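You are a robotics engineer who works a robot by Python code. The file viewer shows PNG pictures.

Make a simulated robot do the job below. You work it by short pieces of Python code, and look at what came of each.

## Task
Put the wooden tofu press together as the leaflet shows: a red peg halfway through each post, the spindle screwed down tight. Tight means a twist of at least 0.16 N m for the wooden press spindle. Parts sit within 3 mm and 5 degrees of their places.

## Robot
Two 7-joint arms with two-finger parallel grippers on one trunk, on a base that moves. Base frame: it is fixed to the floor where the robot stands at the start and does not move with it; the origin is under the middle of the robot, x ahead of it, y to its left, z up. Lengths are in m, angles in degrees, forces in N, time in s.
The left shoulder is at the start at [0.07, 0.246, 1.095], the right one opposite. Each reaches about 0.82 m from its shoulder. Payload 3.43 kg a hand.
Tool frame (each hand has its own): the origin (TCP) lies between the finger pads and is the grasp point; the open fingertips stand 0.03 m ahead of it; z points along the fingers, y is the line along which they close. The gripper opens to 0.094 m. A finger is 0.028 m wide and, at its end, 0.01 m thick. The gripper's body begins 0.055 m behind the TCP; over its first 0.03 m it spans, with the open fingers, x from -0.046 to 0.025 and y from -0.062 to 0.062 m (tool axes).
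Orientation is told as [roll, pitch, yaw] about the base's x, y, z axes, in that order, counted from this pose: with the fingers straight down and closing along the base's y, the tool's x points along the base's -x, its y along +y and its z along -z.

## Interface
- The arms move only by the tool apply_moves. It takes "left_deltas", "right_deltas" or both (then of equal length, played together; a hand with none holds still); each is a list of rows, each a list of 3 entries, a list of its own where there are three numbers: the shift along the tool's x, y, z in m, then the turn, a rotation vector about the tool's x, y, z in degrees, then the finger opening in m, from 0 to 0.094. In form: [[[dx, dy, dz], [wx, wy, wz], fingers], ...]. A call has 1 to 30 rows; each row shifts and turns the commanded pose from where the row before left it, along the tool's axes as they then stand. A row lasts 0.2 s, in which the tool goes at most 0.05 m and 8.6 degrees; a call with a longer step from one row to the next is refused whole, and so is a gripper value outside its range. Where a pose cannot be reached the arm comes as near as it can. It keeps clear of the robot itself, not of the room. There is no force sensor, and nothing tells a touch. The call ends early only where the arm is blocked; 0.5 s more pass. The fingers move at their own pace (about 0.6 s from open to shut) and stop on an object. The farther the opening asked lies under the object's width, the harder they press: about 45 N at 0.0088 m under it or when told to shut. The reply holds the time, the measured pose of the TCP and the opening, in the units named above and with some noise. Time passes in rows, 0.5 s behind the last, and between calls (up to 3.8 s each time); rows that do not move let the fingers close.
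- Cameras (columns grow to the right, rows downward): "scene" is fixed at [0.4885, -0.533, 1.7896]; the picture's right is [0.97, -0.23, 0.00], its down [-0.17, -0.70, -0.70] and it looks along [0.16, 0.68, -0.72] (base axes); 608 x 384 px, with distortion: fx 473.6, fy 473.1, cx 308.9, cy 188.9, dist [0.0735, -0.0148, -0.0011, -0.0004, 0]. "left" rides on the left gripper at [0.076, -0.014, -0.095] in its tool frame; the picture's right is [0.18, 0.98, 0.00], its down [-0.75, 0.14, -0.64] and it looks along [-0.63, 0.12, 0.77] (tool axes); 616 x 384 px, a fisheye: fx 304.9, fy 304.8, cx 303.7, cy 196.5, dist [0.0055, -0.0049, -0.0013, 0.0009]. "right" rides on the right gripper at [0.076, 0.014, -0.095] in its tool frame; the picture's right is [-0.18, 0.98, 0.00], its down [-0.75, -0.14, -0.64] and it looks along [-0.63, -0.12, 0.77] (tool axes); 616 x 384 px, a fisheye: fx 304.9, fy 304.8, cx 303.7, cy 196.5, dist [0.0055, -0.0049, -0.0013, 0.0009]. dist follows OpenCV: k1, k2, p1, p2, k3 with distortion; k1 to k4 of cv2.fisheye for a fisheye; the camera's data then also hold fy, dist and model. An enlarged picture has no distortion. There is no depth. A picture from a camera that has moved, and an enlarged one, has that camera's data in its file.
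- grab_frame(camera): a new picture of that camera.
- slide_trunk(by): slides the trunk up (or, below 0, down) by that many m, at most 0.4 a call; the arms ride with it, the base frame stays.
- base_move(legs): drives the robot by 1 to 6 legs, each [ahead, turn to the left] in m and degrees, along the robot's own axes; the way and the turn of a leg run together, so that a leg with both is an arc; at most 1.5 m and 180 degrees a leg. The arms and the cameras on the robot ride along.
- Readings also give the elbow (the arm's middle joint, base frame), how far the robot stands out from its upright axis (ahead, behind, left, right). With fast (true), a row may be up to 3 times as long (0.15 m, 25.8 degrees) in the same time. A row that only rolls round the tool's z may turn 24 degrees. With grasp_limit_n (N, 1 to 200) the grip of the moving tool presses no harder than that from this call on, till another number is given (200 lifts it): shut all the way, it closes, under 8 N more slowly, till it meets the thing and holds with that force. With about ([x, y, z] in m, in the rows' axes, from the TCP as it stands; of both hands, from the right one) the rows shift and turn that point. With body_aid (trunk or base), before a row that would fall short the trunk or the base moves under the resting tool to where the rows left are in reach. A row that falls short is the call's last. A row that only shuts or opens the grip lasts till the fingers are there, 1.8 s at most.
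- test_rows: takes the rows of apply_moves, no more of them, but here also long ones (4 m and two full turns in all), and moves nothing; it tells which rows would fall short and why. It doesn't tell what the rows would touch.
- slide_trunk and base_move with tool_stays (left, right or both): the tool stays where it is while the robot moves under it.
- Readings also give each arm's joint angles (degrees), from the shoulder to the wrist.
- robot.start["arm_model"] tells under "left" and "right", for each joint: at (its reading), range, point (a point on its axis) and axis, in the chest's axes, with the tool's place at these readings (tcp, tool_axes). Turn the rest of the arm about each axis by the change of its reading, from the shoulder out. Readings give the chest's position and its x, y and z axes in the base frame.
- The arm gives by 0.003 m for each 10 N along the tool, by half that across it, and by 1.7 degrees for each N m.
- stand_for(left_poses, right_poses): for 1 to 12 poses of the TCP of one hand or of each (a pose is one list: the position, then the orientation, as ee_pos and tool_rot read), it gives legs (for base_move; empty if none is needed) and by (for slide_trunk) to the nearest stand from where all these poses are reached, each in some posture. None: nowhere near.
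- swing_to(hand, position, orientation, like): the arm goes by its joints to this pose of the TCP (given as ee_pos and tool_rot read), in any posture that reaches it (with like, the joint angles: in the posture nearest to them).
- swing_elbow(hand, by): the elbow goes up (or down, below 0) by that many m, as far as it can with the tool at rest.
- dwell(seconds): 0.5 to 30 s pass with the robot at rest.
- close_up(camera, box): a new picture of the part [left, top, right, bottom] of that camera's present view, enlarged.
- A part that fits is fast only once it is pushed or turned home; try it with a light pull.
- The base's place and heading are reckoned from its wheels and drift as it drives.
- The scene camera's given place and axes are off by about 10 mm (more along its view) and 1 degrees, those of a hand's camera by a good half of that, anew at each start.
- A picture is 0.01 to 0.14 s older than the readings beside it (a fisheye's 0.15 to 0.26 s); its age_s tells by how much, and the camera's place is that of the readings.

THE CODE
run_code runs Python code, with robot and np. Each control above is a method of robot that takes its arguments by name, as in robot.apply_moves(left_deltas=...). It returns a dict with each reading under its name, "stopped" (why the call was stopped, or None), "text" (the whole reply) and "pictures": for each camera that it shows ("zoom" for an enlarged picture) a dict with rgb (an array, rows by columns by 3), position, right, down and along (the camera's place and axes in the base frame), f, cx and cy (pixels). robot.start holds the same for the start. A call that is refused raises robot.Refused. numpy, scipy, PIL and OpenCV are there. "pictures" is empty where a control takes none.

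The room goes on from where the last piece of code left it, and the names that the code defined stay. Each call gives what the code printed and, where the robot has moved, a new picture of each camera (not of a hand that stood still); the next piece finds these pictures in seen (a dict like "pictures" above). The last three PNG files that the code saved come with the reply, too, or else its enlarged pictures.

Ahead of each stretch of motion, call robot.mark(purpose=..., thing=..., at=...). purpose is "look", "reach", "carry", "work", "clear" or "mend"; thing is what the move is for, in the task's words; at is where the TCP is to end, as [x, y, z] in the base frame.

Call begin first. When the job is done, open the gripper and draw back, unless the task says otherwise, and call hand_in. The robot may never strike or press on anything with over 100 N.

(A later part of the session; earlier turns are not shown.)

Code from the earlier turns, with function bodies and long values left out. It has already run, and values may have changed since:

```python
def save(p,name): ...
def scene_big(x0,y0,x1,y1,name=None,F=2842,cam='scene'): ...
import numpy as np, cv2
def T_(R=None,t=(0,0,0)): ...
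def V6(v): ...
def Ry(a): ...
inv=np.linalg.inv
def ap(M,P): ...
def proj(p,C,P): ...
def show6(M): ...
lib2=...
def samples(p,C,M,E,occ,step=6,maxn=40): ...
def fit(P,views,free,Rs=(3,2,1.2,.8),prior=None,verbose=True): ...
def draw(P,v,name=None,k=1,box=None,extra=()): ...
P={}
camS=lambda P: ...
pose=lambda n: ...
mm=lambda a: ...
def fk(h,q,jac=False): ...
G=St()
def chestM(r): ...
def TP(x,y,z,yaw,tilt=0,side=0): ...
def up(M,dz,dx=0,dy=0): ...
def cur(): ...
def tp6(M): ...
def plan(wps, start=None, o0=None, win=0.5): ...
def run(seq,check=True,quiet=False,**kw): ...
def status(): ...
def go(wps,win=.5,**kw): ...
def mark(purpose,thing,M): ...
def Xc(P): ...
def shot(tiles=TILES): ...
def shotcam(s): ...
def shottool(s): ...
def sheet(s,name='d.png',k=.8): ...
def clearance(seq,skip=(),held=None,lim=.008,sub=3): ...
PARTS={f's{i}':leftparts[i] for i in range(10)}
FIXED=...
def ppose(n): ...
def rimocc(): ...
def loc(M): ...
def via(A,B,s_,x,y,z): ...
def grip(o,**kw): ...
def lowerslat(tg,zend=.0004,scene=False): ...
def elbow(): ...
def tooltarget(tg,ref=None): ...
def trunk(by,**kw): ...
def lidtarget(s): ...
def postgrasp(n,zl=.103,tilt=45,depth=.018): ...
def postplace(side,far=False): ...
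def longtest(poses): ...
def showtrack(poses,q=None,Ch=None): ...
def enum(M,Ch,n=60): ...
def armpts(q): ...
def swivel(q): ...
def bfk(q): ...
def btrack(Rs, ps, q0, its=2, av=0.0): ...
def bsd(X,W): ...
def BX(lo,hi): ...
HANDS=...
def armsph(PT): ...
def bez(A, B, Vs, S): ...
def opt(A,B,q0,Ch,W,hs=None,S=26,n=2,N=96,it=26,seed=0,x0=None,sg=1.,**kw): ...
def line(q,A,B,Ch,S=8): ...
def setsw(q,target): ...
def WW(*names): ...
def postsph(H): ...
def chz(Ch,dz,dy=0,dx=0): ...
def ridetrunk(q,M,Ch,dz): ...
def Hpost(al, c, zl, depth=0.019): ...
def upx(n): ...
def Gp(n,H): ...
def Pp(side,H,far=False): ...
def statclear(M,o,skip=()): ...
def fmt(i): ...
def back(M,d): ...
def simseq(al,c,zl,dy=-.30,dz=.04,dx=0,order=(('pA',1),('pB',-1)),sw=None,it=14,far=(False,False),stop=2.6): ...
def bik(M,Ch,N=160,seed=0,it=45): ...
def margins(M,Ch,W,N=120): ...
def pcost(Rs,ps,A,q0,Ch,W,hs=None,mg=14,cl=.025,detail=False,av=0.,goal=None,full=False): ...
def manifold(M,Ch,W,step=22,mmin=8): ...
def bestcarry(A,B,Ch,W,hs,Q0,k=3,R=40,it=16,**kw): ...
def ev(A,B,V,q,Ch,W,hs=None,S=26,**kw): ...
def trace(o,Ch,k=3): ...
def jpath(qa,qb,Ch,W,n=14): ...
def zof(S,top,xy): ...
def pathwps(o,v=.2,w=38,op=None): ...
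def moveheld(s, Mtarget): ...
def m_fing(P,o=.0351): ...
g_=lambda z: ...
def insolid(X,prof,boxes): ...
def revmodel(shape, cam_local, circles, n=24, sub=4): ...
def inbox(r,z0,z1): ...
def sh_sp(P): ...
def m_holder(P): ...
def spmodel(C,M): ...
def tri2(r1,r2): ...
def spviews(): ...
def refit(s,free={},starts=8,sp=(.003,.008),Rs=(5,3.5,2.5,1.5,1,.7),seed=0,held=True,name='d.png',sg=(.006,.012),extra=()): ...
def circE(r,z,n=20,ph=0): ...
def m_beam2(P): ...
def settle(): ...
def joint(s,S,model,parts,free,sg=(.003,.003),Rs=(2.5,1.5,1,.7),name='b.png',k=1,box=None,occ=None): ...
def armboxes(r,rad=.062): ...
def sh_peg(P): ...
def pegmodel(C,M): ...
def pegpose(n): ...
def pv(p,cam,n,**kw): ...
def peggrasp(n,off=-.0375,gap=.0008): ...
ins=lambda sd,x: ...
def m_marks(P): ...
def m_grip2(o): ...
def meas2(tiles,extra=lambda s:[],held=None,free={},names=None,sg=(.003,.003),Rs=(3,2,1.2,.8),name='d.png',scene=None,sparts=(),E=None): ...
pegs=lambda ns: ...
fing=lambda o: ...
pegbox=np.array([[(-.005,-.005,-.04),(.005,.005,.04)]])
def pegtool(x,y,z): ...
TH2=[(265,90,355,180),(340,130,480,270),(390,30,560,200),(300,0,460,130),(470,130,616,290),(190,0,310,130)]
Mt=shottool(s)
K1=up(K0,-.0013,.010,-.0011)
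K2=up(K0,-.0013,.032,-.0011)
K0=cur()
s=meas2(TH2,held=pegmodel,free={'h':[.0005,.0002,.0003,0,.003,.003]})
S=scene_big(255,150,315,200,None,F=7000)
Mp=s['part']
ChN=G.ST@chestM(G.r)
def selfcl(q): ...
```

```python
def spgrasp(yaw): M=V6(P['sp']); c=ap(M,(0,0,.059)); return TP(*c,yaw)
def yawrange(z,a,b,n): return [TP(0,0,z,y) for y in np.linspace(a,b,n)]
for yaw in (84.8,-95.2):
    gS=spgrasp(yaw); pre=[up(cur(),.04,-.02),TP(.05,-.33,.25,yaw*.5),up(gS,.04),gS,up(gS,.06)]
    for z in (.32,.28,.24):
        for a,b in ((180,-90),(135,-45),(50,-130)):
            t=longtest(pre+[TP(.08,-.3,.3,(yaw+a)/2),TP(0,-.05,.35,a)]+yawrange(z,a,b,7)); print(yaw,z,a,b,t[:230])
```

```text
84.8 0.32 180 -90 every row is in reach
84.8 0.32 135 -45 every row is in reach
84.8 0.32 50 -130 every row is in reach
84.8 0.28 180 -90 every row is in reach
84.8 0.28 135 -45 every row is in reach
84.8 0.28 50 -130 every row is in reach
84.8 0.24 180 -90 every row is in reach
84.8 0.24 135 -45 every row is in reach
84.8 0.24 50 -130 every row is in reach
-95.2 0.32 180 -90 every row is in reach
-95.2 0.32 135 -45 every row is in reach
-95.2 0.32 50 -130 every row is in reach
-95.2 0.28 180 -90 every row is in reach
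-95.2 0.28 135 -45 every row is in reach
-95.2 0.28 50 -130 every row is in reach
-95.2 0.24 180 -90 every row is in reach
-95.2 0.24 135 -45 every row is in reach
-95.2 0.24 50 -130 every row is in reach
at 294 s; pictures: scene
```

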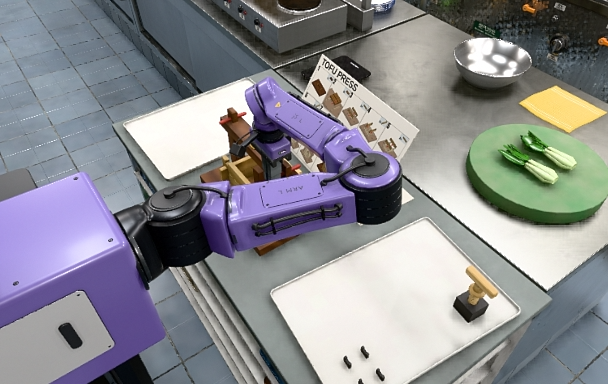

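```python
def camdist(j6,j7):
    q=np.array([120,60,-100,90,100,j6,j7],float); F=fk('left',q); Pt=bfk(q[None])[3][0]; w=Pt[5]; a=(Pt[4]-w)/np.linalg.norm(Pt[4]-w)
    c=ap(F,(.085,-.0157,-.106))-w; t=c@a; return round(np.linalg.norm(c-a*max(t,0))*1000)
print('held before',camdist(-142,7),camdist(-141,4),camdist(-130,66))
for j6 in (-100,-110,-120,-130,-140): print(j6,[camdist(j6,a) for a in range(-20,121,10)])
```

```text
held before 77 80 77
-100 [107, 102, 98, 95, 94, 95, 98, 102, 107, 112, 116, 119, 120, 121, 121]
-110 [104, 97, 91, 86, 84, 84, 86, 91, 97, 104, 110, 115, 118, 120, 121]
-120 [101, 94, 86, 79, 74, 73, 74, 79, 85, 93, 101, 108, 114, 118, 120]
-130 [101, 92, 83, 75, 67, 63, 62, 65, 72, 81, 90, 98, 106, 112, 117]
-140 [102, 94, 84, 74, 64, 56, 52, 53, 58, 67, 77, 87, 96, 105, 111]
at 294 s; pictures: none, as the robot has not moved
```

```python
FIXED['pegR']=(T_(None,(0,-.128,.180))@T_(Ry(90)),pegbox)
gS=spgrasp(84.8); hov=up(gS,.035); N0=cur(); A=up(N0,.04,-.02)
wps=[(A,.018,.11),(via(A,hov,.25,-.02,-.25,.25),.036,.25),(via(A,hov,.85,.18,-.53,.2),.036,.25),(hov,.036,.14)]
seq=plan(wps,o0=.018,win=.5); G.hw=0; clearance(seq,lim=.03)
t=longtest([a[0] for a in seq]+[gS]); print(t); assert 'every row' in t
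mark('clear','red peg',A); grip(.018); G.hw=0
mark('reach','spindle',gS); run(seq); settle(); print(elbow())
G.E=np.eye(4)
SB=scene_big(205,95,330,235,None,F=5000)
P['pgR']=np.array([0,-.128,.175,0]); pp_=[(pegmodel(camS(P),pegpose(n)(P)),pegpose(n)) for n in ('pgL','pgR')]
v=dict(p=SB,cam=camS,parts=pp_+[PARTS[n] for n in PARTS if n!='ho'],step=3)
fit(P,[v],{'pgL':[.003,.001,.0003,.05],'pgR':[.003,.001,.0003,.05],'BM':[.001,.001,.0003,.002,.002,.003]},Rs=(2,1.2,.7)); print(P['pgL']*[1000,1000,1000,57.3],P['pgR']*[1000,1000,1000,57.3],show6(ppose('BM')))
v['step']=6; save(draw(P,v,None,.9),'b.png')
```

```text
rows 17 clear {('grip', 'pR'): (15.4, 0), ('grip', 'BM'): (1.5, 0), ('grip', 'pegR'): (3.1, 1), ('grip', 'holder'): (18.4, 16)}
every row is in reach
grip 0.0178 None t 295.0
t 299.6 cmd [ 204.63 -568.2   147.12   84.8    -0.      0.  ] open 0.0355 
  read-cmd [ 2.14 -1.39  0.1   0.5  -0.04  0.16] fk-cmd [ 2.58 -2.02 -0.57  0.34  0.05  0.15] 
  q [96.8, 36.7, -72.1, 57.9, 99.0, -88.9, 109.1] chest [0.1477, -0.0757, 1.2514]
[-121.3 -553.7  415.6]
n 3798 med 0.65 inl 0.83
[  0.2995 128.3286 175.042    0.0499] [   0.2191 -128.6123  174.9778    0.3429] [  0.33   0.22 145.3   -0.05   0.05 -89.93]
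at 300 s; pictures: scene, left, b.png
```

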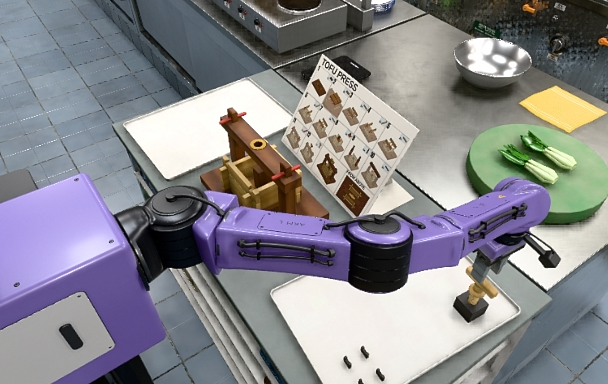

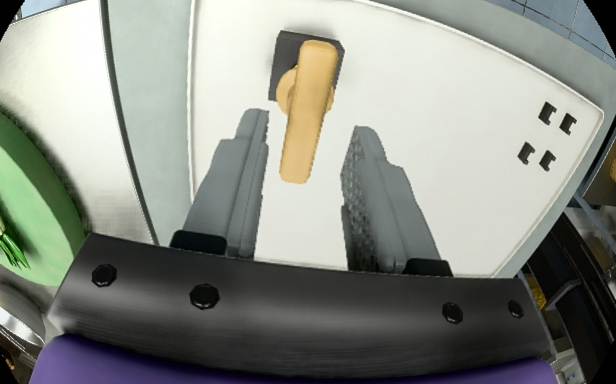

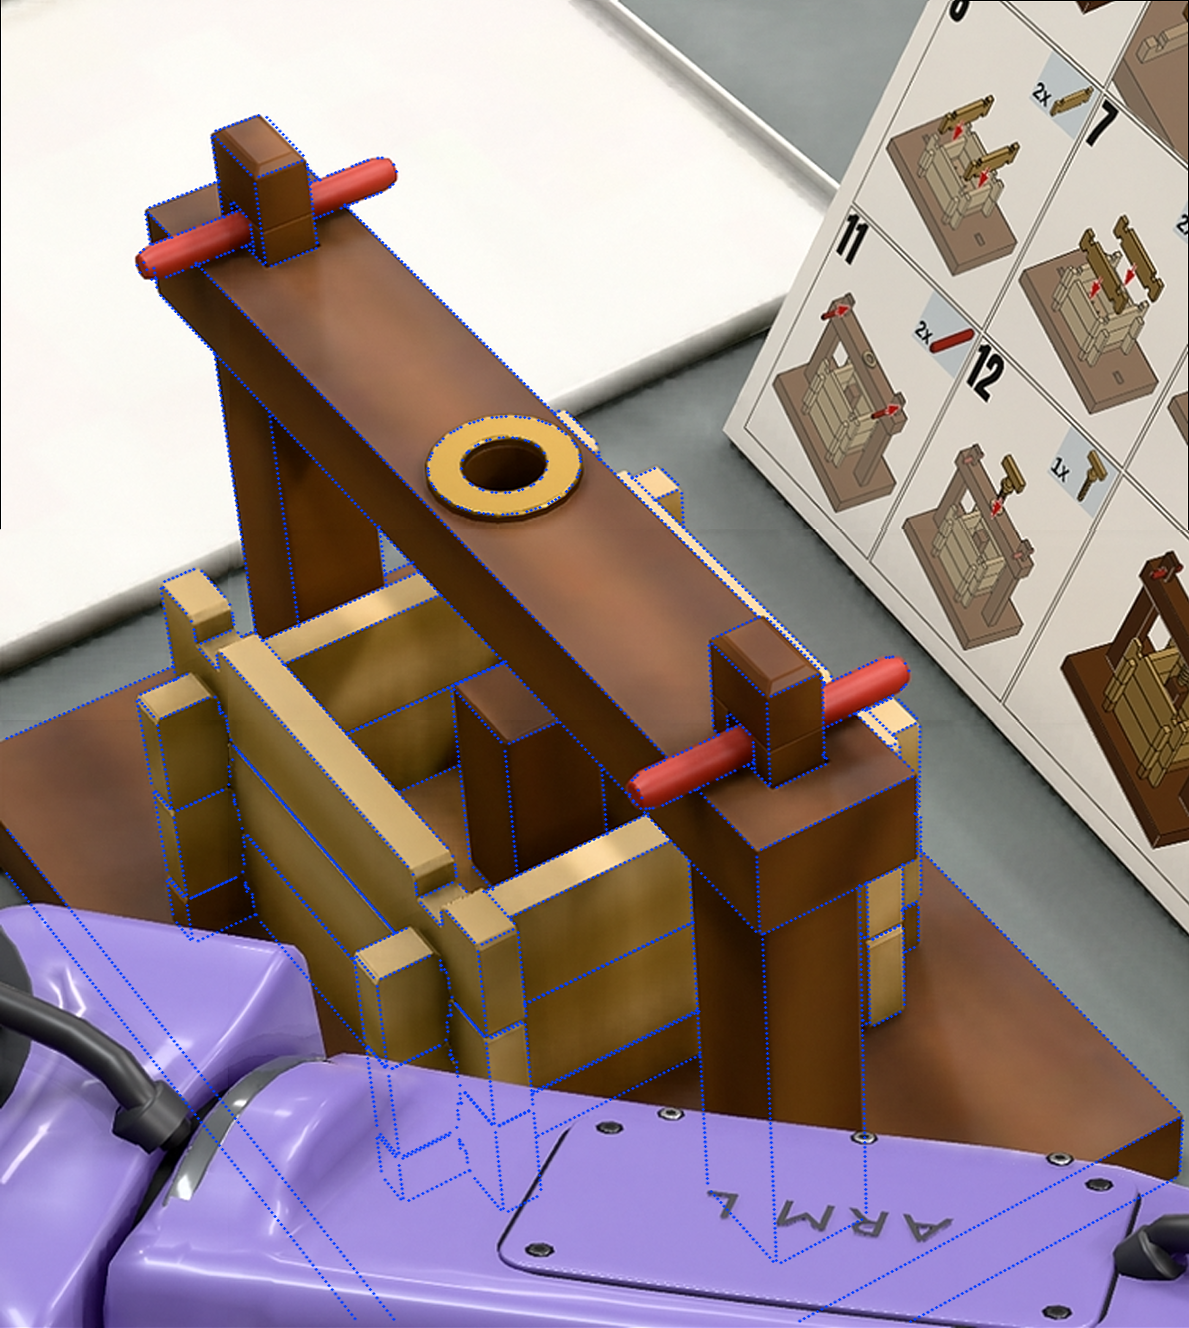

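```python
import inspect
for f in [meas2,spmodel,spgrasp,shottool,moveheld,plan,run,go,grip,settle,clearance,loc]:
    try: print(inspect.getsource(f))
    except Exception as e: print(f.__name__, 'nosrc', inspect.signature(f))
status()
```

```text
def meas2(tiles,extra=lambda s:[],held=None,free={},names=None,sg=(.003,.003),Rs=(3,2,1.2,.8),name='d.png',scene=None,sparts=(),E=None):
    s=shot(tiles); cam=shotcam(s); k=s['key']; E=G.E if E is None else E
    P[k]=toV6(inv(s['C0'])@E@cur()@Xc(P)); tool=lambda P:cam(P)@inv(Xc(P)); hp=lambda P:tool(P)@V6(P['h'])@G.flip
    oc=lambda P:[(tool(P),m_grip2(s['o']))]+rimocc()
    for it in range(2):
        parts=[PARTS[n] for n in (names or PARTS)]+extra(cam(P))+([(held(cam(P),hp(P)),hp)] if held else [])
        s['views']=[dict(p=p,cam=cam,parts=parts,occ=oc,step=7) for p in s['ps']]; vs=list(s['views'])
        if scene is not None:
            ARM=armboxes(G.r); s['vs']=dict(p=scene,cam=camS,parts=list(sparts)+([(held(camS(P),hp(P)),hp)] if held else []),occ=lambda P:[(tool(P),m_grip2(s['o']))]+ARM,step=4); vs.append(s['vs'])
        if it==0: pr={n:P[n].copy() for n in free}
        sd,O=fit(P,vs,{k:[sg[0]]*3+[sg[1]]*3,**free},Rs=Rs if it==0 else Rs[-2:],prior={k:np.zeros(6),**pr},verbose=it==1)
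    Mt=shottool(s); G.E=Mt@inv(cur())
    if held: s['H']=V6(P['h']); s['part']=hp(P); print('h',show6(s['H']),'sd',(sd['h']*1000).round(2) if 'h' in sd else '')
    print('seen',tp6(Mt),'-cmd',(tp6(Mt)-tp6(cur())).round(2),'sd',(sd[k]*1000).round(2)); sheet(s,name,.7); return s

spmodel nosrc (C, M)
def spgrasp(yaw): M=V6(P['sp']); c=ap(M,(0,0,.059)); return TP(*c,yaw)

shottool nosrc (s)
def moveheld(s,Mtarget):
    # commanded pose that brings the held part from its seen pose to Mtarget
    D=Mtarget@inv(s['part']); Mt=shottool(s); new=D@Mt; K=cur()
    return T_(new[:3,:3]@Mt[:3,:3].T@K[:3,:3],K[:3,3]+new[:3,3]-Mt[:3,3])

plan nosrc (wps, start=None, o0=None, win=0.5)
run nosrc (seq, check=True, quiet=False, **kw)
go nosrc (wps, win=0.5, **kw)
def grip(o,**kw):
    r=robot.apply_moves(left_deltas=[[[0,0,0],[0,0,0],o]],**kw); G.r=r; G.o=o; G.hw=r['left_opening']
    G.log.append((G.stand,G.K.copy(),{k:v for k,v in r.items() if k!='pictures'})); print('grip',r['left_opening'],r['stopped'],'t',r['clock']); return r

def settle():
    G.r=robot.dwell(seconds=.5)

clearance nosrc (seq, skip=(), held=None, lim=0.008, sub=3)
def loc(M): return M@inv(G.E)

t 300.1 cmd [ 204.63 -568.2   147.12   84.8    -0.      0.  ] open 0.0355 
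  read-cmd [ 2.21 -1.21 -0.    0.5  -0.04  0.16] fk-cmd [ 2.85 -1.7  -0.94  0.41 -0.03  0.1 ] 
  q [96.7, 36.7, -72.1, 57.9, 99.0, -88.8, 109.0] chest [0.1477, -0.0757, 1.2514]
at 300 s; pictures: none, as the robot has not moved
```

```python
from PIL import Image
r=robot.grab_frame(camera='left'); print(r.keys()); Image.fromarray(r['pictures']['left']['rgb']).resize((1232,768),Image.LANCZOS).save('a.png')
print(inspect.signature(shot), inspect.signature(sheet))
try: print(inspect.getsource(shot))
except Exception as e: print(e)
print(list(PARTS.keys())); print(P['spd'],P['sp'],P['ho'] if 'ho' in P else None)
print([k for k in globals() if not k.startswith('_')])
```

```text
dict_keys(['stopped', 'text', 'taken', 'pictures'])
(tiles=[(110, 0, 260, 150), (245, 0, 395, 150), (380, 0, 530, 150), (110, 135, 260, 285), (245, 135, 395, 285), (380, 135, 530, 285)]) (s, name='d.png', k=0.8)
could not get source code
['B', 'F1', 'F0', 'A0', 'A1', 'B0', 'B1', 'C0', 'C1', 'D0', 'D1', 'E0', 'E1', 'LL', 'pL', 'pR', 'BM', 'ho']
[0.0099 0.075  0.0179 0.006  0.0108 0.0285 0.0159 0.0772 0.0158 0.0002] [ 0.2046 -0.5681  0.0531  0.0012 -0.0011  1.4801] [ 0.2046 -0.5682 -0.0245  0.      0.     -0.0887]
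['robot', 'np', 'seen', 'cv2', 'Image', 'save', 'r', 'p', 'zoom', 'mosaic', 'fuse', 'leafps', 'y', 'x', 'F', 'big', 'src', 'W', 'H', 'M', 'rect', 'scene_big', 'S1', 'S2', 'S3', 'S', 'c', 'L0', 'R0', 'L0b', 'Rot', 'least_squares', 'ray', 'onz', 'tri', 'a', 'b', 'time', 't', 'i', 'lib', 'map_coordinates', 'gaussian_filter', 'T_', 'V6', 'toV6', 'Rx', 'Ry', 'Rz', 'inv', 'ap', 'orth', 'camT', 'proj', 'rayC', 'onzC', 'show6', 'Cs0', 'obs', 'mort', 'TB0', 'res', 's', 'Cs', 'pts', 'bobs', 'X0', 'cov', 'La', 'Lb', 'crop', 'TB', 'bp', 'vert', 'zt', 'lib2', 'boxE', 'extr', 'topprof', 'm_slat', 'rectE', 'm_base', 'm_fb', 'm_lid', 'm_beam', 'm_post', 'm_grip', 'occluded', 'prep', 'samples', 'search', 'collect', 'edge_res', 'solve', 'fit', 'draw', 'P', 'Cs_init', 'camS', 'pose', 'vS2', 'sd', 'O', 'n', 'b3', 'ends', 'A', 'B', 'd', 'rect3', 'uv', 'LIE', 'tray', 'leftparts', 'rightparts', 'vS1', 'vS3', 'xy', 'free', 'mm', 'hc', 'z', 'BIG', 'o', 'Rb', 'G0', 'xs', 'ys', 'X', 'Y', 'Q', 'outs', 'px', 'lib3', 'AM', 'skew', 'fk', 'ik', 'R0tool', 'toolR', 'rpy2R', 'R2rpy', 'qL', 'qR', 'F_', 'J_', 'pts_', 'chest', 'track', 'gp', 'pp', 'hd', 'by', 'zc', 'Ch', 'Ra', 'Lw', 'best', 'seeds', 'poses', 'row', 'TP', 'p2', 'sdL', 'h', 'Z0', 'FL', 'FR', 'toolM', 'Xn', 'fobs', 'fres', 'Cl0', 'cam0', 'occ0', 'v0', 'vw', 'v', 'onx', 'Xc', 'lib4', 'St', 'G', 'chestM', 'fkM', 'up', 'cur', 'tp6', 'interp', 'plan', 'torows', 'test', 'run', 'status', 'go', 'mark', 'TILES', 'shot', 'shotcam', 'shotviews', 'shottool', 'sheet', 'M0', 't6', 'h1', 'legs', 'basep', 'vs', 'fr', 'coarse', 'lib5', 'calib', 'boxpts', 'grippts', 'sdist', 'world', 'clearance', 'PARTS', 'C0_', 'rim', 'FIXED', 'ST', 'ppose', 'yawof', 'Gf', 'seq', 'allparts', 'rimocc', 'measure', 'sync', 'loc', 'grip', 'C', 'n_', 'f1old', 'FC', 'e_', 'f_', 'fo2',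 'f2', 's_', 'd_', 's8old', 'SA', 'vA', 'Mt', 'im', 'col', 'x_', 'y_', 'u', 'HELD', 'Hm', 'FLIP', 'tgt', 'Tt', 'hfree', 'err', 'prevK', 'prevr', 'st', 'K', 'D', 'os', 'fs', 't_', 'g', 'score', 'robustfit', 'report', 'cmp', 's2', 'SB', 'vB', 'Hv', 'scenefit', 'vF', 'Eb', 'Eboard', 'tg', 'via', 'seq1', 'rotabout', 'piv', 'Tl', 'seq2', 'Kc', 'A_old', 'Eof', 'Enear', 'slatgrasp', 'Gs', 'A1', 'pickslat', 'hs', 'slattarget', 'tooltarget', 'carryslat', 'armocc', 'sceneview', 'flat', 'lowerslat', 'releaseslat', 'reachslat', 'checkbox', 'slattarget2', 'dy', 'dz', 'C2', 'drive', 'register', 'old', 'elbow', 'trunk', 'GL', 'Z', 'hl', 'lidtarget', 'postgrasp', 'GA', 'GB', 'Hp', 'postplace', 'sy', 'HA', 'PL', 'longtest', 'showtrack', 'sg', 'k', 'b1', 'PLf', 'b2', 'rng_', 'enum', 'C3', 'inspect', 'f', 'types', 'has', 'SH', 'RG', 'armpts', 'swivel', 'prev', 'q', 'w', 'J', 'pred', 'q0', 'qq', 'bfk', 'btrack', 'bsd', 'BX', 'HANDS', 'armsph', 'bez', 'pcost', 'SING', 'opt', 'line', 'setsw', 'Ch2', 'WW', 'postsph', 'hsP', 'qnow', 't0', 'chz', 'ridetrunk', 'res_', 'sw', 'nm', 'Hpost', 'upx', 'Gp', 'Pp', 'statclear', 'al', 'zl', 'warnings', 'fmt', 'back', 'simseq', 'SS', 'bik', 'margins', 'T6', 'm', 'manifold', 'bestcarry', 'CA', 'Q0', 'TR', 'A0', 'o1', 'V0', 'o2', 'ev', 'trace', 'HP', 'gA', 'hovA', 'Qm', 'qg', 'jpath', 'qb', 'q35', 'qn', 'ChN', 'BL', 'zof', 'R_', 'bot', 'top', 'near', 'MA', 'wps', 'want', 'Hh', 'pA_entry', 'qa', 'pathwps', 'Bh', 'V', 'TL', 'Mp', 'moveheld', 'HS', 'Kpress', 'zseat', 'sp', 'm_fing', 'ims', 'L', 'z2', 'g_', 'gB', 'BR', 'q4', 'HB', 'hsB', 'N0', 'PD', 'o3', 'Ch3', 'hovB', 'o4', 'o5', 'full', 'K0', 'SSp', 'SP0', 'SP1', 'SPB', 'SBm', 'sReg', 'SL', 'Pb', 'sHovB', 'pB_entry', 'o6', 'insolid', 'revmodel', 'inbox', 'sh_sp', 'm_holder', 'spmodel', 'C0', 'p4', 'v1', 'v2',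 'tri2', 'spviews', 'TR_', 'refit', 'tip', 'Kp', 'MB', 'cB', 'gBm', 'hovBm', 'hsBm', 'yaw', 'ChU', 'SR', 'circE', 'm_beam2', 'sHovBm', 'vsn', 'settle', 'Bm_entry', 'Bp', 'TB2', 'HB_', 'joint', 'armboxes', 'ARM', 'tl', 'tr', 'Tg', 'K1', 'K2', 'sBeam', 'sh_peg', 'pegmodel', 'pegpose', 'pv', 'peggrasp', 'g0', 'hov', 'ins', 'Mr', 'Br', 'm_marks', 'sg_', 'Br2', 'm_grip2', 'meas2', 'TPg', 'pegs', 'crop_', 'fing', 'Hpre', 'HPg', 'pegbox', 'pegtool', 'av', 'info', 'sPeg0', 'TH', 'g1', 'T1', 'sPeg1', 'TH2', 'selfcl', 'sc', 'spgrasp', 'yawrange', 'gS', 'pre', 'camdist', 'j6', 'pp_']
at 300 s; pictures: a.png
```

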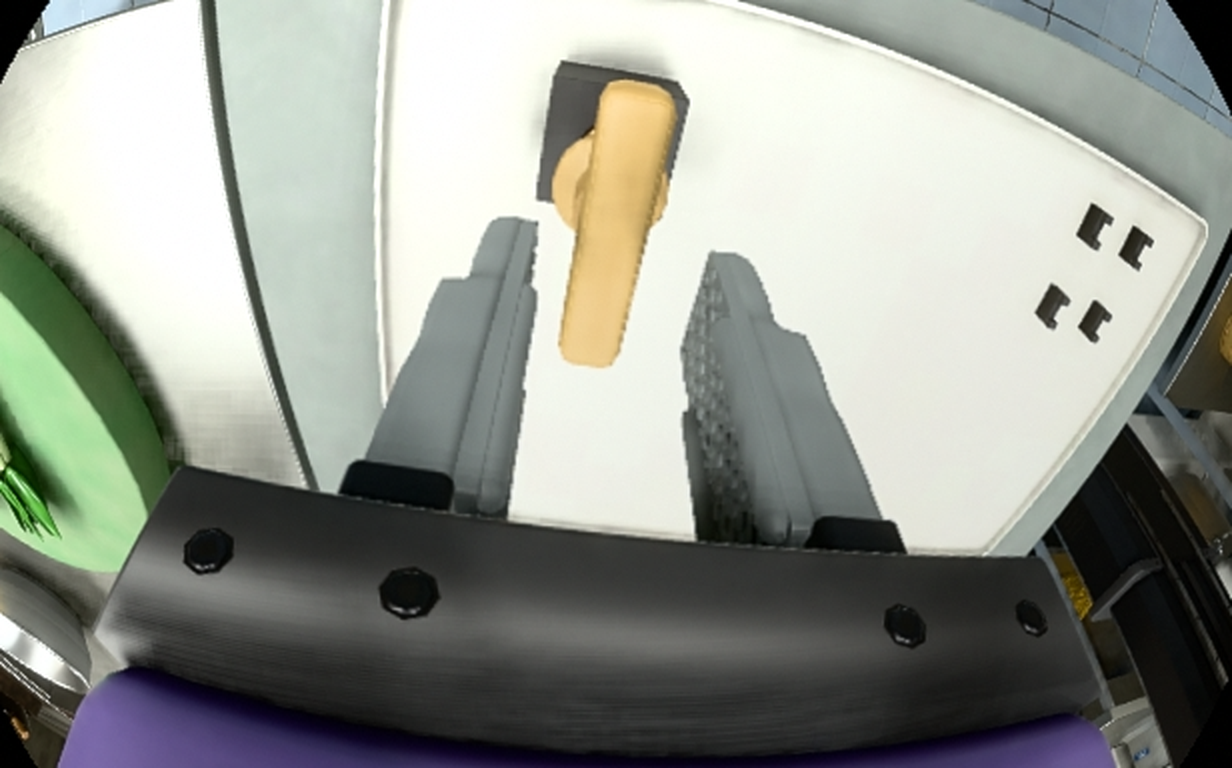

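```python
sSp=meas2([(255,20,355,120),(250,95,350,195)],extra=lambda C:[(spmodel(C,V6(P['sp'])),pose('sp'))],names=['ho'],sg=(.003,.01),Rs=(6,4,2.5,1.5,1,.8))
```

```text
n 134 med 0.21 inl 0.99
seen [ 202.84 -567.67  147.16   85.08    0.57   -0.42] -cmd [-1.79  0.53  0.04  0.28  0.57 -0.42] sd [0.57 0.81 0.66 3.64 2.87 2.57]
at 300 s; pictures: d.png
```

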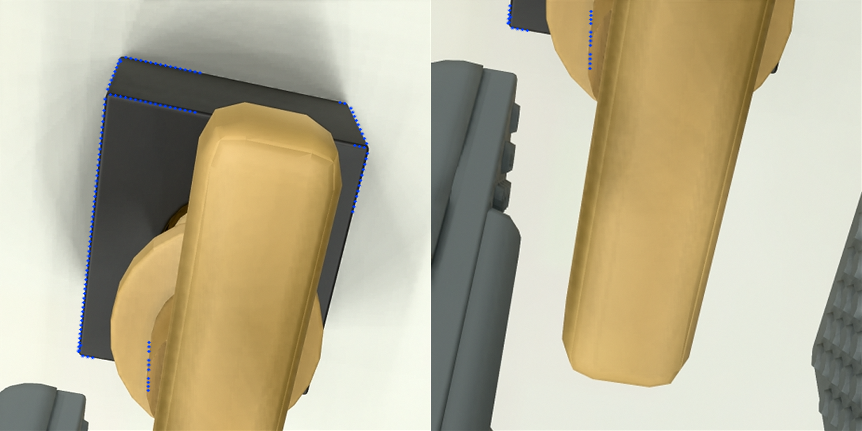

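```python
C=shotcam(sSp)(P); m=spmodel(C,V6(P['sp'])); print(type(m))
out=m(P) if callable(m) else m
print(type(out),len(out))
for o_ in out: print(type(o_), getattr(o_,'shape',None), len(o_) if hasattr(o_,'__len__') else None)
print(PARTS['ho'])
import dis
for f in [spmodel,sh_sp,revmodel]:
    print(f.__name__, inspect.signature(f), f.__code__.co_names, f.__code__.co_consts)
for nm in ['lib2','lib3','lib4','lib5','lib']:
    print(nm,type(globals()[nm]), len(globals()[nm]) if isinstance(globals()[nm],str) else '')
```

```text
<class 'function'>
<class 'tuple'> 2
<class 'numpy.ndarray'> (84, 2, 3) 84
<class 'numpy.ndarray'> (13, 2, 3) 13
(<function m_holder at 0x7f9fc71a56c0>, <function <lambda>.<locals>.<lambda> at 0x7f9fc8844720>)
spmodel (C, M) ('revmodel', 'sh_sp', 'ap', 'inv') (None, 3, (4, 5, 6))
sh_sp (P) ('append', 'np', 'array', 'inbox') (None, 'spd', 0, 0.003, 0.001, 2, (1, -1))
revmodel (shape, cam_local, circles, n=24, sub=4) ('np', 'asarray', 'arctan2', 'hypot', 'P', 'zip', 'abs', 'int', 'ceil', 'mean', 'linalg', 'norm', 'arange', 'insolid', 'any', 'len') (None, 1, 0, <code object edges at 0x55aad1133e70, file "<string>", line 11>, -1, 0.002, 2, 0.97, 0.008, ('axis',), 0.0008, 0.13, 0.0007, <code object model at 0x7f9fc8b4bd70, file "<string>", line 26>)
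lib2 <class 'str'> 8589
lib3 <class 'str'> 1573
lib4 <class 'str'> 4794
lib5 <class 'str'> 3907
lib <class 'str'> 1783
at 300 s; pictures: none, as the robot has not moved
```

```python
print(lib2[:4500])
ims=[]
for p in sSp['ps']:
    im=p['rgb'].copy(); E,B=m(P)
    for e in E:
        u=proj(p,C,ap(V6(P['sp']),e)); cv2.line(im,tuple(int(a) for a in u[0]),tuple(int(a) for a in u[1]),(255,0,0),1)
    ims.append(im)
save(np.hstack(ims),'a.png')
```

```text
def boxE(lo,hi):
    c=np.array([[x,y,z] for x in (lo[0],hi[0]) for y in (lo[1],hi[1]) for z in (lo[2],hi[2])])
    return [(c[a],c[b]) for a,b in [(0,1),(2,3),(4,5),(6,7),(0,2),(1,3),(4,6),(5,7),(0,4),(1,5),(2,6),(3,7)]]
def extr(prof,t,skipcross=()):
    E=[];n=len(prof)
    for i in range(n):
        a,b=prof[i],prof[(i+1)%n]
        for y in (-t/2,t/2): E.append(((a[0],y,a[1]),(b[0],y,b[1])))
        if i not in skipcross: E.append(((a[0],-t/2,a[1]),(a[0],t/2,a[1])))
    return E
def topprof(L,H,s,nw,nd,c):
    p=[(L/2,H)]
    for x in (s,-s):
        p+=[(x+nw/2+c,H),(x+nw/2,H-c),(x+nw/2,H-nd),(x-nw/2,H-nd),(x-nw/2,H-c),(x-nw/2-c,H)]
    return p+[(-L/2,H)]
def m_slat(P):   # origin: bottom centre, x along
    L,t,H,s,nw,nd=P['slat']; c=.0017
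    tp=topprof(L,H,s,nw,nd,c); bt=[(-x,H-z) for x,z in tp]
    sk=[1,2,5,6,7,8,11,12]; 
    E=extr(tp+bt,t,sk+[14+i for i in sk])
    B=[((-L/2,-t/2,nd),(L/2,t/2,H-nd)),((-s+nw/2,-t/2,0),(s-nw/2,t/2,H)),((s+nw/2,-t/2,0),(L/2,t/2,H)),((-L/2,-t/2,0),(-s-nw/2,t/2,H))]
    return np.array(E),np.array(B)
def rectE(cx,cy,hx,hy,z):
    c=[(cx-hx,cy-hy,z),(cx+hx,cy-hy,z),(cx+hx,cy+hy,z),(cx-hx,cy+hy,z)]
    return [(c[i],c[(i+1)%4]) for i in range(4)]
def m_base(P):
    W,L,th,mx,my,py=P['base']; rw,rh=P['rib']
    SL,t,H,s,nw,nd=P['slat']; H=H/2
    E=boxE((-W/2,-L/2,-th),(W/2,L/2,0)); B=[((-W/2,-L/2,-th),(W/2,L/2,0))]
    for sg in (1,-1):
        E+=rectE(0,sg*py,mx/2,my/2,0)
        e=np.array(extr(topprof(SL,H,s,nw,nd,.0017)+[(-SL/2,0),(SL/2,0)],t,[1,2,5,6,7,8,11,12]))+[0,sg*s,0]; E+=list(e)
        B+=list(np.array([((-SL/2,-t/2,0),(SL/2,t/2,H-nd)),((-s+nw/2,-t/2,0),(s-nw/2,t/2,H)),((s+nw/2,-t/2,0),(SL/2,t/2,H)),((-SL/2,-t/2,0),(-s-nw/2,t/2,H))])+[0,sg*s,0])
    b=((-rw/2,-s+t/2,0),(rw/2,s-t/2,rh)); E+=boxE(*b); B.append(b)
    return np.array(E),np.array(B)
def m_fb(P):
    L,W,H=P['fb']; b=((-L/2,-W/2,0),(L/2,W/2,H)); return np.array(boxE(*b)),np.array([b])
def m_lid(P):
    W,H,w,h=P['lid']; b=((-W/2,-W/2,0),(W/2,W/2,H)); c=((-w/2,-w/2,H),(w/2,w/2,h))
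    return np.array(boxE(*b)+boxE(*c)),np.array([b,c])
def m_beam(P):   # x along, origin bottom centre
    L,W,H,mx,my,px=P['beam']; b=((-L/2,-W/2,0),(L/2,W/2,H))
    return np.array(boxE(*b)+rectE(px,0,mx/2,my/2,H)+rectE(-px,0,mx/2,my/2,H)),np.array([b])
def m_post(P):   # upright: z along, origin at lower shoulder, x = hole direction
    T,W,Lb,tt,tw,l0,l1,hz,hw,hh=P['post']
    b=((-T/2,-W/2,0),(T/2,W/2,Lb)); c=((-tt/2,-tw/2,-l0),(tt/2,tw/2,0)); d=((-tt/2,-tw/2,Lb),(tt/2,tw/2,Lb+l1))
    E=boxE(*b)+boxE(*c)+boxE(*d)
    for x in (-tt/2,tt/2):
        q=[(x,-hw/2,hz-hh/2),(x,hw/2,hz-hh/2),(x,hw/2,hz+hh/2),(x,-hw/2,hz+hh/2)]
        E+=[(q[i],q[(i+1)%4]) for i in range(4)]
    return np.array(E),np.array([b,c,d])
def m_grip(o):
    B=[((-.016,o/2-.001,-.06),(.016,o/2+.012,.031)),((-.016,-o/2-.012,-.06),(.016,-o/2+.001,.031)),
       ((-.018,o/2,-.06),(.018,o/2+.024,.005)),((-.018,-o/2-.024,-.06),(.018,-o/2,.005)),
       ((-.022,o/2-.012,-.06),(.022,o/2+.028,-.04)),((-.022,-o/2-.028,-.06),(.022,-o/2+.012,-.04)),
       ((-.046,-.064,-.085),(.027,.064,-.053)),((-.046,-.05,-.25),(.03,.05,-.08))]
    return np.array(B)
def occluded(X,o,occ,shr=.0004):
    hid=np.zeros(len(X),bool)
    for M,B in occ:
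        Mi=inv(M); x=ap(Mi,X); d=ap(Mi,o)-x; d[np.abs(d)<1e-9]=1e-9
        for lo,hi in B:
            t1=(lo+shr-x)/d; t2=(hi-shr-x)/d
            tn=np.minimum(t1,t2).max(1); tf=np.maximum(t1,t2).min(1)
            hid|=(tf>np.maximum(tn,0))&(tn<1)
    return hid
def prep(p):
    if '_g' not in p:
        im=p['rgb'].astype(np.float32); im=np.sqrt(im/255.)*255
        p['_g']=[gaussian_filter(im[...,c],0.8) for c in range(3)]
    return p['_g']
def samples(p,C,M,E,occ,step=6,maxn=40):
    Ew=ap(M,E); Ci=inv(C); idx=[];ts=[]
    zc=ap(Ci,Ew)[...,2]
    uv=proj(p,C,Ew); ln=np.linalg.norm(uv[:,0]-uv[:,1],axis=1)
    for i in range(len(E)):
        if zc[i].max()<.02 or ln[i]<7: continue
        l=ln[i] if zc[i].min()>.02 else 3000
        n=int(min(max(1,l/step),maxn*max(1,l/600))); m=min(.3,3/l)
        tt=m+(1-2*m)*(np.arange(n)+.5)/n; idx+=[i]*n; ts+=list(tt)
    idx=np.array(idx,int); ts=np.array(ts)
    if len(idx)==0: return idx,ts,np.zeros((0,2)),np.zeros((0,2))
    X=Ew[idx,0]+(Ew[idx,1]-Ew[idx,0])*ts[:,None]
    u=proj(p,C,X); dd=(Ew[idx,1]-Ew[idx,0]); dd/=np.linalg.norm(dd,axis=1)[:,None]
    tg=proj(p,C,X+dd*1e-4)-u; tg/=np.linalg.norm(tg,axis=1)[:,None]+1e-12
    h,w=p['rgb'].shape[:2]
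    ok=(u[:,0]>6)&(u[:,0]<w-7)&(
at 300 s; pictures: a.png
```

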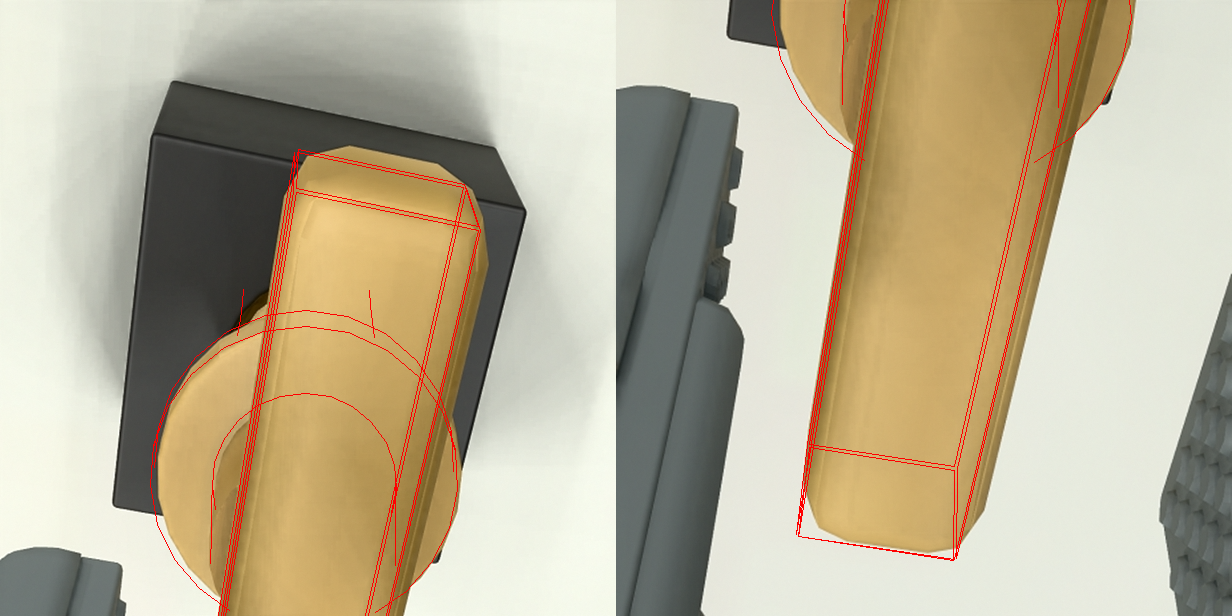

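```python
v=sSp['views'][0]; Mw=V6(P['sp'])
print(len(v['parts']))
E,B=m(P)
for occ in [[],[(Mw,B)],v['occ'](P)[:1],v['occ'](P)[1:]]:
    print(len(samples(v['p'],C,Mw,E,occ)[0]))
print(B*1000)
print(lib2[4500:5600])
```

```text
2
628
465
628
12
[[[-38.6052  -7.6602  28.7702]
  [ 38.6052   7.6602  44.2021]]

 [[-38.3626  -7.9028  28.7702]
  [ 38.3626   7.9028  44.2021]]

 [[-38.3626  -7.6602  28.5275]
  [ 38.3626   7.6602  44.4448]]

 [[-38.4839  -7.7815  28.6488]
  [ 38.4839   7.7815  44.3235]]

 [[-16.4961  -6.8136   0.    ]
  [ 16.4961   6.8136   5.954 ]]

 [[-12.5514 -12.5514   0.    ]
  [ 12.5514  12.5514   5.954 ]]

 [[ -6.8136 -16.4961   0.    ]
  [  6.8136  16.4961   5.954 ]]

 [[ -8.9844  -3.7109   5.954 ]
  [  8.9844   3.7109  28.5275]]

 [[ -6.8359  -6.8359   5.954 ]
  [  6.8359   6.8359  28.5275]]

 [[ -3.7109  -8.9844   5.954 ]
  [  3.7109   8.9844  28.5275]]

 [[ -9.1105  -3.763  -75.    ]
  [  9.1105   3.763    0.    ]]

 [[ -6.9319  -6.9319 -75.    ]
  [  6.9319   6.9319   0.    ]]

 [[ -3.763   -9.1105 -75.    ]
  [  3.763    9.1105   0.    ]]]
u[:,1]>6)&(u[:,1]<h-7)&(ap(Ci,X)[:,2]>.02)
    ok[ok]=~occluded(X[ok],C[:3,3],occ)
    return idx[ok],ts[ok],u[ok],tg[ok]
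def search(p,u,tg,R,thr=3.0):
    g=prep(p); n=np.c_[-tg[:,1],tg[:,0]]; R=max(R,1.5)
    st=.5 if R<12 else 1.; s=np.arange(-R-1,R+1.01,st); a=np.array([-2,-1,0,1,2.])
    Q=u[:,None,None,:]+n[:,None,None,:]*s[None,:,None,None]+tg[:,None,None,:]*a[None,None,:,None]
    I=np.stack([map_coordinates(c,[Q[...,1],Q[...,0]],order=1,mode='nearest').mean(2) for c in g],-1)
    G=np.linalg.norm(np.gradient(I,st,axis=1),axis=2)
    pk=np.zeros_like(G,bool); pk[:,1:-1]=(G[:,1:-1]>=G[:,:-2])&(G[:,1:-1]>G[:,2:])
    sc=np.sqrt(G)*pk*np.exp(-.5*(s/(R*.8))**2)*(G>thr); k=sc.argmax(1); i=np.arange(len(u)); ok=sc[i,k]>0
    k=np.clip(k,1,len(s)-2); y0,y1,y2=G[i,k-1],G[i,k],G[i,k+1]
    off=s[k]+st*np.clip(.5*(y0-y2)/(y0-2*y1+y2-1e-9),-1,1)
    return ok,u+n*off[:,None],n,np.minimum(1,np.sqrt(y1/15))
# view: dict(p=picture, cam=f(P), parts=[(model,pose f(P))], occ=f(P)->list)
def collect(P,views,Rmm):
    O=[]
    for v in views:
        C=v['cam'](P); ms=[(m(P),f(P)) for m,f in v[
at 300 s; pictures: none, as the robot has not moved
```

```python
print(list(FIXED.keys()))
for k_,v_ in FIXED.items(): 
    print(k_, (v_[0][:3,3]*1000).round(0), (np.array(v_[1])*1000).round(0).tolist())
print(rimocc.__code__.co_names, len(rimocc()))
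```

```text
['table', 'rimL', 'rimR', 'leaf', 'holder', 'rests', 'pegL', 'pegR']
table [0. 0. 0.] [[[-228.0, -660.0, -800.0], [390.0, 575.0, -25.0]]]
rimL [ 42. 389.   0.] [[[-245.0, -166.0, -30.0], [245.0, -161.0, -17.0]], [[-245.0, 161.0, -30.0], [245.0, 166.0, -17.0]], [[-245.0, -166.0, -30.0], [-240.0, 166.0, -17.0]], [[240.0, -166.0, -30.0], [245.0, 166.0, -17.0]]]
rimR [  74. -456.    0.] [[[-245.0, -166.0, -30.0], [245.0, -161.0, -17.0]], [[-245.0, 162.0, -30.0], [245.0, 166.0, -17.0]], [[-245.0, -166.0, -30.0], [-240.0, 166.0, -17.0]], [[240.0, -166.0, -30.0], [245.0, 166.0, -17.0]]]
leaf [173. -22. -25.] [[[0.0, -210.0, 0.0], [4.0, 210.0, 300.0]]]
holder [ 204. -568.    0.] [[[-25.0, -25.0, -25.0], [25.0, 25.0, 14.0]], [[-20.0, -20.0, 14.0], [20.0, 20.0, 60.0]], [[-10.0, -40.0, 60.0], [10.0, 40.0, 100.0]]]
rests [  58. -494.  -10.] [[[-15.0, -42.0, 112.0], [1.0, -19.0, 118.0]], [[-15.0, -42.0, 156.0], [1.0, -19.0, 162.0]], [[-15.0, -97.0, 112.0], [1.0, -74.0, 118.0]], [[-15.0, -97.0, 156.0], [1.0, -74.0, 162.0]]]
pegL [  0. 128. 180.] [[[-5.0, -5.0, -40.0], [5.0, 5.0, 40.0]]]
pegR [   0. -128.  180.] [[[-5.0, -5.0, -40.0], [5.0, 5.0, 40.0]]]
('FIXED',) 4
at 300 s; pictures: none, as the robot has not moved
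```

```python
FIXED['holder']=(FIXED['holder'][0],np.array(FIXED['holder'][1])[:1])
from scipy.spatial import ConvexHull
import itertools
P['hd']=np.array([.079,.018,.018,.004,.0365])   # L W H r zc
def hverts(P):
    L,W,H,r,zc=P['hd']; V=[]
    for sx,sy,sz in itertools.product((1,-1),repeat=3):
        for d in [(1,0,0),(0,1,0),(0,0,1),(1,1,0),(1,0,1),(0,1,1),(1,1,1)]:
            d=np.array(d,float); d/=np.linalg.norm(d)
            V.append((np.array([L/2-r,W/2-r,H/2-r])+r*d)*[sx,sy,sz]+[0,0,zc])
    return np.array(V)
def hsil(cl):
    V=hverts(P); Hh=ConvexHull(V); fr=(Hh.equations[:,:3]@cl+Hh.equations[:,3])>0; out=[]
    for i,(s,nb) in enumerate(zip(Hh.simplices,Hh.neighbors)):
        if fr[i]:
            for k in range(3):
                if not fr[nb[k]]: out.append([s[j] for j in range(3) if j!=k])
    return np.array(out)
def spmodel2(C,M):
    cl=ap(inv(M),C[:3,3]); ids=hsil(cl); a0=np.arctan2(cl[1],cl[0]); d=np.hypot(cl[0],cl[1])
    def model(P):
        Rt,Lt,Rc,hc,Rn=P['spd'][:5]; L,W,H,r,zc=P['hd']; E=list(hverts(P)[ids])
        def arc(R,z,a,b,n=10):
            t=a0+np.linspace(a,b,n+1); q=np.c_[R*np.cos(t),R*np.sin(t),np.full(n+1,z)]; return [np.array([q[i],q[i+1]]) for i in range(n)]
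        def sil(R,z0,z1):
            b=np.arccos(min(1,R/max(d,1e-6))); return [np.array([[R*np.cos(a0+s*b),R*np.sin(a0+s*b),z0],[R*np.cos(a0+s*b),R*np.sin(a0+s*b),z1]]) for s in (1,-1)]
        b=np.arccos(min(1,.018/d))
        E+=arc(Rc,0,-b,b)+arc(Rc,hc,b,2*np.pi-b,12)+sil(Rc,0,hc)+sil(Rt,-Lt+.003,-.001)+sil(Rn,hc+.002,zc-H/2-.001)
        B=[((-L/2+r,-W/2+.0005,zc-H/2+r),(L/2-r,W/2-.0005,zc+H/2-r)),((-L/2+r,-W/2+r,zc-H/2+.0005),(L/2-r,W/2-r,zc+H/2-.0005)),((-L/2+.0005,-W/2+r,zc-H/2+r),(L/2-.0005,W/2-r,zc+H/2-r)),((-L/2+.4*r,-W/2+.4*r,zc-H/2+.4*r),(L/2-.4*r,W/2-.4*r,zc+H/2-.4*r))]
        for R,z0,z1 in ((Rc,0,hc),(Rn,hc,zc),(Rt,-Lt,0)):
            for an in (22.5,45,67.5): c_,s_=R*np.cos(np.radians(an)),R*np.sin(np.radians(an)); B.append(((-c_,-s_,z0),(c_,s_,z1)))
        return np.array(E),np.array(B)
    return model
sp0=P['sp'].copy(); s=sSp; k=s['key']; cam=shotcam(s); tool=lambda P:cam(P)@inv(Xc(P))
spd0=P['spd'].copy(); hd0=P['hd'].copy()
for it in range(2):
    parts=[PARTS['ho'],(spmodel2(cam(P),V6(P['sp'])),pose('sp'))]
    s['views']=[dict(p=p,cam=cam,parts=parts,occ=lambda P:[(tool(P),m_grip2(s['o']))],step=7) for p in s['ps']]
    sd,O=fit(P,s['views'],{k:[.003]*3+[.006]*3,'sp':[.0005,.0005,.0003,.005,.005,.01],'hd':[.001,.0005,.0005,.001,.0005],'spd':[0,0,.0003,0,0,0,0,0,0,0]},Rs=(2,1.2,.8),prior={k:np.zeros(6),'sp':sp0,'spd':spd0,'hd':hd0})
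Mt=shottool(s); print('seen',tp6(Mt),(tp6(Mt)-tp6(cur())).round(2),'sp',show6(V6(P['sp'])),'hd',P['hd']*1000,P['spd'][2]*1000)
print('spindle in tool',show6(inv(Mt)@V6(P['sp'])@inv(G.flip)), 'handle centre in tool',ap(inv(Mt)@V6(P['sp']),(0,0,P['hd'][4]))*1000)
sheet(s,'d.png',1); print(G.flip)
```

```text
Traceback (most recent call last):
  File "code202", line 39, in <module>
    sd,O=fit(P,s['views'],{k:[.003]*3+[.006]*3,'sp':[.0005,.0005,.0003,.005,.005,.01],'hd':[.001,.0005,.0005,.001,.0005],'spd':[0,0,.0003,0,0,0,0,0,0,0]},Rs=(2,1.2,.8),prior={k:np.zeros(6),'sp':sp0,'spd':spd0,'hd':hd0})
         ~~~^^^^^^^^^^^^^^^^^^^^^^^^^^^^^^^^^^^^^^^^^^^^^^^^^^^^^^^^^^^^^^^^^^^^^^^^^^^^^^^^^^^^^^^^^^^^^^^^^^^^^^^^^^^^^^^^^^^^^^^^^^^^^^^^^^^^^^^^^^^^^^^^^^^^^^^^^^^^^^^^^^^^^^^^^^^^^^^^^^^^^^^^^^^^^^^^^^^^^^^^^^^^^^^
ValueError: too many values to unpack (expected 2)
at 300 s; pictures: none, as the robot has not moved
```

```python
dis.dis(m_holder); print(FIXED['holder'][1])
print([k_ for k_ in P if not (k_[0]=='c' and k_[1:].isdigit())])
```

```text
42           RESUME                   0

 43           LOAD_FAST                0 (P)
              LOAD_CONST               1 ('hd')
              BINARY_SUBSCR
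              UNPACK_SEQUENCE          2
              STORE_FAST_STORE_FAST   18 (W, H)
              LOAD_FAST                1 (W)
              UNARY_NEGATIVE
              LOAD_CONST               2 (2)
              BINARY_OP               11 (/)
              LOAD_FAST                1 (W)
              UNARY_NEGATIVE
              LOAD_CONST               2 (2)
              BINARY_OP               11 (/)
              LOAD_CONST               3 (0)
              BUILD_TUPLE              3
              LOAD_FAST                1 (W)
              LOAD_CONST               2 (2)
              BINARY_OP               11 (/)
              LOAD_FAST                1 (W)
              LOAD_CONST               2 (2)
              BINARY_OP               11 (/)
              LOAD_FAST                2 (H)
              BUILD_TUPLE              3
              BUILD_TUPLE              2
              STORE_FAST               3 (b)
              LOAD_GLOBAL              0 (np)
              LOAD_ATTR                3 (array + NULL|self)
              LOAD_GLOBAL              5 (boxE + NULL)
              LOAD_FAST                3 (b)
              CALL_FUNCTION_EX         0
              CALL                     1
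              LOAD_GLOBAL              0 (np)
              LOAD_ATTR                3 (array + NULL|self)
              LOAD_FAST                3 (b)
              BUILD_LIST               1
              CALL                     1
              BUILD_TUPLE              2
              RETURN_VALUE
[[[-0.025 -0.025 -0.025]
  [ 0.025  0.025  0.014]]]
['base', 'rib', 'slat', 'cs', 'B', 's0', 's1', 's2', 's3', 's4', 's5', 's6', 's7', 's8', 's9', 'f0', 'f1', 'L', 'Bm', 'fb', 'lid', 'beam', 'post', 'pA', 'pB', 'zt', 'he', 'fing', 'h', 'F1', 'F0', 'A0', 'A1', 'B0', 'B1', 'C0', 'C1', 'D0', 'D1', 'E0', 'E1', 'LL', 'pL', 'hd', 'ho', 'spd', 'sp', 'pR', 'nut', 'BM', 'peg', 'g0', 'g1', 'pgL', 'pgR']
at 300 s; pictures: none, as the robot has not moved
```

```python
P['hn']=np.array([.079,.018,.018,.004,.0365]); P['hd']=np.array([.048,.0395])
def hverts(P):
    L,W,H,r,zc=P['hn']; V=[]
    for sx,sy,sz in itertools.product((1,-1),repeat=3):
        for d in [(1,0,0),(0,1,0),(0,0,1),(1,1,0),(1,0,1),(0,1,1),(1,1,1)]:
            d=np.array(d,float); d/=np.linalg.norm(d)
            V.append((np.array([L/2-r,W/2-r,H/2-r])+r*d)*[sx,sy,sz]+[0,0,zc])
    return np.array(V)
def spmodel2(C,M):
    cl=ap(inv(M),C[:3,3]); ids=hsil(cl); a0=np.arctan2(cl[1],cl[0]); d=np.hypot(cl[0],cl[1])
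    def model(P):
        Rt,Lt,Rc,hc,Rn=P['spd'][:5]; L,W,H,r,zc=P['hn']; E=list(hverts(P)[ids])
        def arc(R,z,a,b,n=10):
            t=a0+np.linspace(a,b,n+1); q=np.c_[R*np.cos(t),R*np.sin(t),np.full(n+1,z)]; return [np.array([q[i],q[i+1]]) for i in range(n)]
        def sil(R,z0,z1):
            b=np.arccos(min(1,R/max(d,1e-6))); return [np.array([[R*np.cos(a0+s*b),R*np.sin(a0+s*b),z0],[R*np.cos(a0+s*b),R*np.sin(a0+s*b),z1]]) for s in (1,-1)]
        b=np.arccos(min(1,.018/d))
        E+=arc(Rc,0,-b,b)+arc(Rc,hc,b,2*np.pi-b,12)+sil(Rc,0,hc)+sil(Rt,-Lt+.003,-.001)+sil(Rn,hc+.002,zc-H/2-.001)
        B=[((-L/2+r,-W/2+.0005,zc-H/2+r),(L/2-r,W/2-.0005,zc+H/2-r)),((-L/2+r,-W/2+r,zc-H/2+.0005),(L/2-r,W/2-r,zc+H/2-.0005)),((-L/2+.0005,-W/2+r,zc-H/2+r),(L/2-.0005,W/2-r,zc+H/2-r)),((-L/2+.4*r,-W/2+.4*r,zc-H/2+.4*r),(L/2-.4*r,W/2-.4*r,zc+H/2-.4*r))]
        for R,z0,z1 in ((Rc,0,hc),(Rn,hc,zc),(Rt,-Lt,0)):
            for an in (22.5,45,67.5): c_,s_=R*np.cos(np.radians(an)),R*np.sin(np.radians(an)); B.append(((-c_,-s_,z0),(c_,s_,z1)))
        return np.array(E),np.array(B)
    return model
s=sSp; k=s['key']; cam=shotcam(s); tool=lambda P:cam(P)@inv(Xc(P))
spo=[(V6(P['sp']),spmodel2(cam(P),V6(P['sp']))(P)[1])]
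for W0 in (.040,.044,.048):
    P['hd']=np.array([W0,.0395])
    vv=[dict(p=p,cam=cam,parts=[PARTS['ho']],occ=lambda P:spo,step=7) for p in s['ps']]
    fit(P,vv,{'hd':[.003,.003]},Rs=(4,3,2,1.2,.8)); print(P['hd']*1000)
```

```text
n 59 med 0.63 inl 0.8
[41.9868 43.0476]
n 196 med 0.32 inl 0.89
[49.5844 39.5627]
n 196 med 0.32 inl 0.89
[49.5873 39.5609]
at 300 s; pictures: none, as the robot has not moved
```

```python
sp0=P['sp'].copy(); spd0=P['spd'].copy(); hn0=P['hn'].copy()
for it in range(2):
    parts=[PARTS['ho'],(spmodel2(cam(P),V6(P['sp'])),pose('sp'))]
    s['views']=[dict(p=p,cam=cam,parts=parts,occ=lambda P:[(tool(P),m_grip2(s['o']))],step=7) for p in s['ps']]
    sd,O=fit(P,s['views'],{k:[.003]*3+[.006]*3,'sp':[.0005,.0005,.0003,.005,.005,.01],'hn':[.001,.0005,.0005,.001,.0005],'spd':[0,0,.0003,0,0,0,0,0,0,0]},Rs=(2,1.2,.8),prior={k:np.zeros(6),'sp':sp0,'spd':spd0,'hn':hn0})
Mt=shottool(s); print('seen',tp6(Mt),(tp6(Mt)-tp6(cur())).round(2),'sp',show6(V6(P['sp'])),'hn',P['hn']*1000,P['spd'][2]*1000)
print('spindle in tool',show6(inv(Mt)@V6(P['sp'])@inv(G.flip)), 'handle centre in tool',ap(inv(Mt)@V6(P['sp']),(0,0,P['hn'][4]))*1000)
sheet(s,'d.png',1); print(G.flip); print(P['fing'], P['he'])
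```

```text
n 504 med 0.19 inl 0.95
n 504 med 0.19 inl 0.95
seen [ 204.01 -567.3   147.04   84.97    0.42    0.03] [-0.62  0.9  -0.08  0.17  0.42  0.03] sp [ 204.58 -568.35   53.17   -0.03   -0.1    84.88] hn [79.738  17.9161 18.2092  4.8999 36.6491] 17.878007252150695
spindle in tool [  1.69  -0.71  93.86   9.52 -89.67  -9.43] handle centre in tool [ 1.482  -0.6739 57.2157]
[[ 0. -0. -1.  0.]
 [ 0.  1. -0.  0.]
 [ 1.  0.  0.  0.]
 [ 0.  0.  0.  1.]]
[0.0143 0.0021 0.0299] [-0.0015  0.0036  0.0106  0.0121 -0.002   0.0056]
at 300 s; pictures: d.png
```

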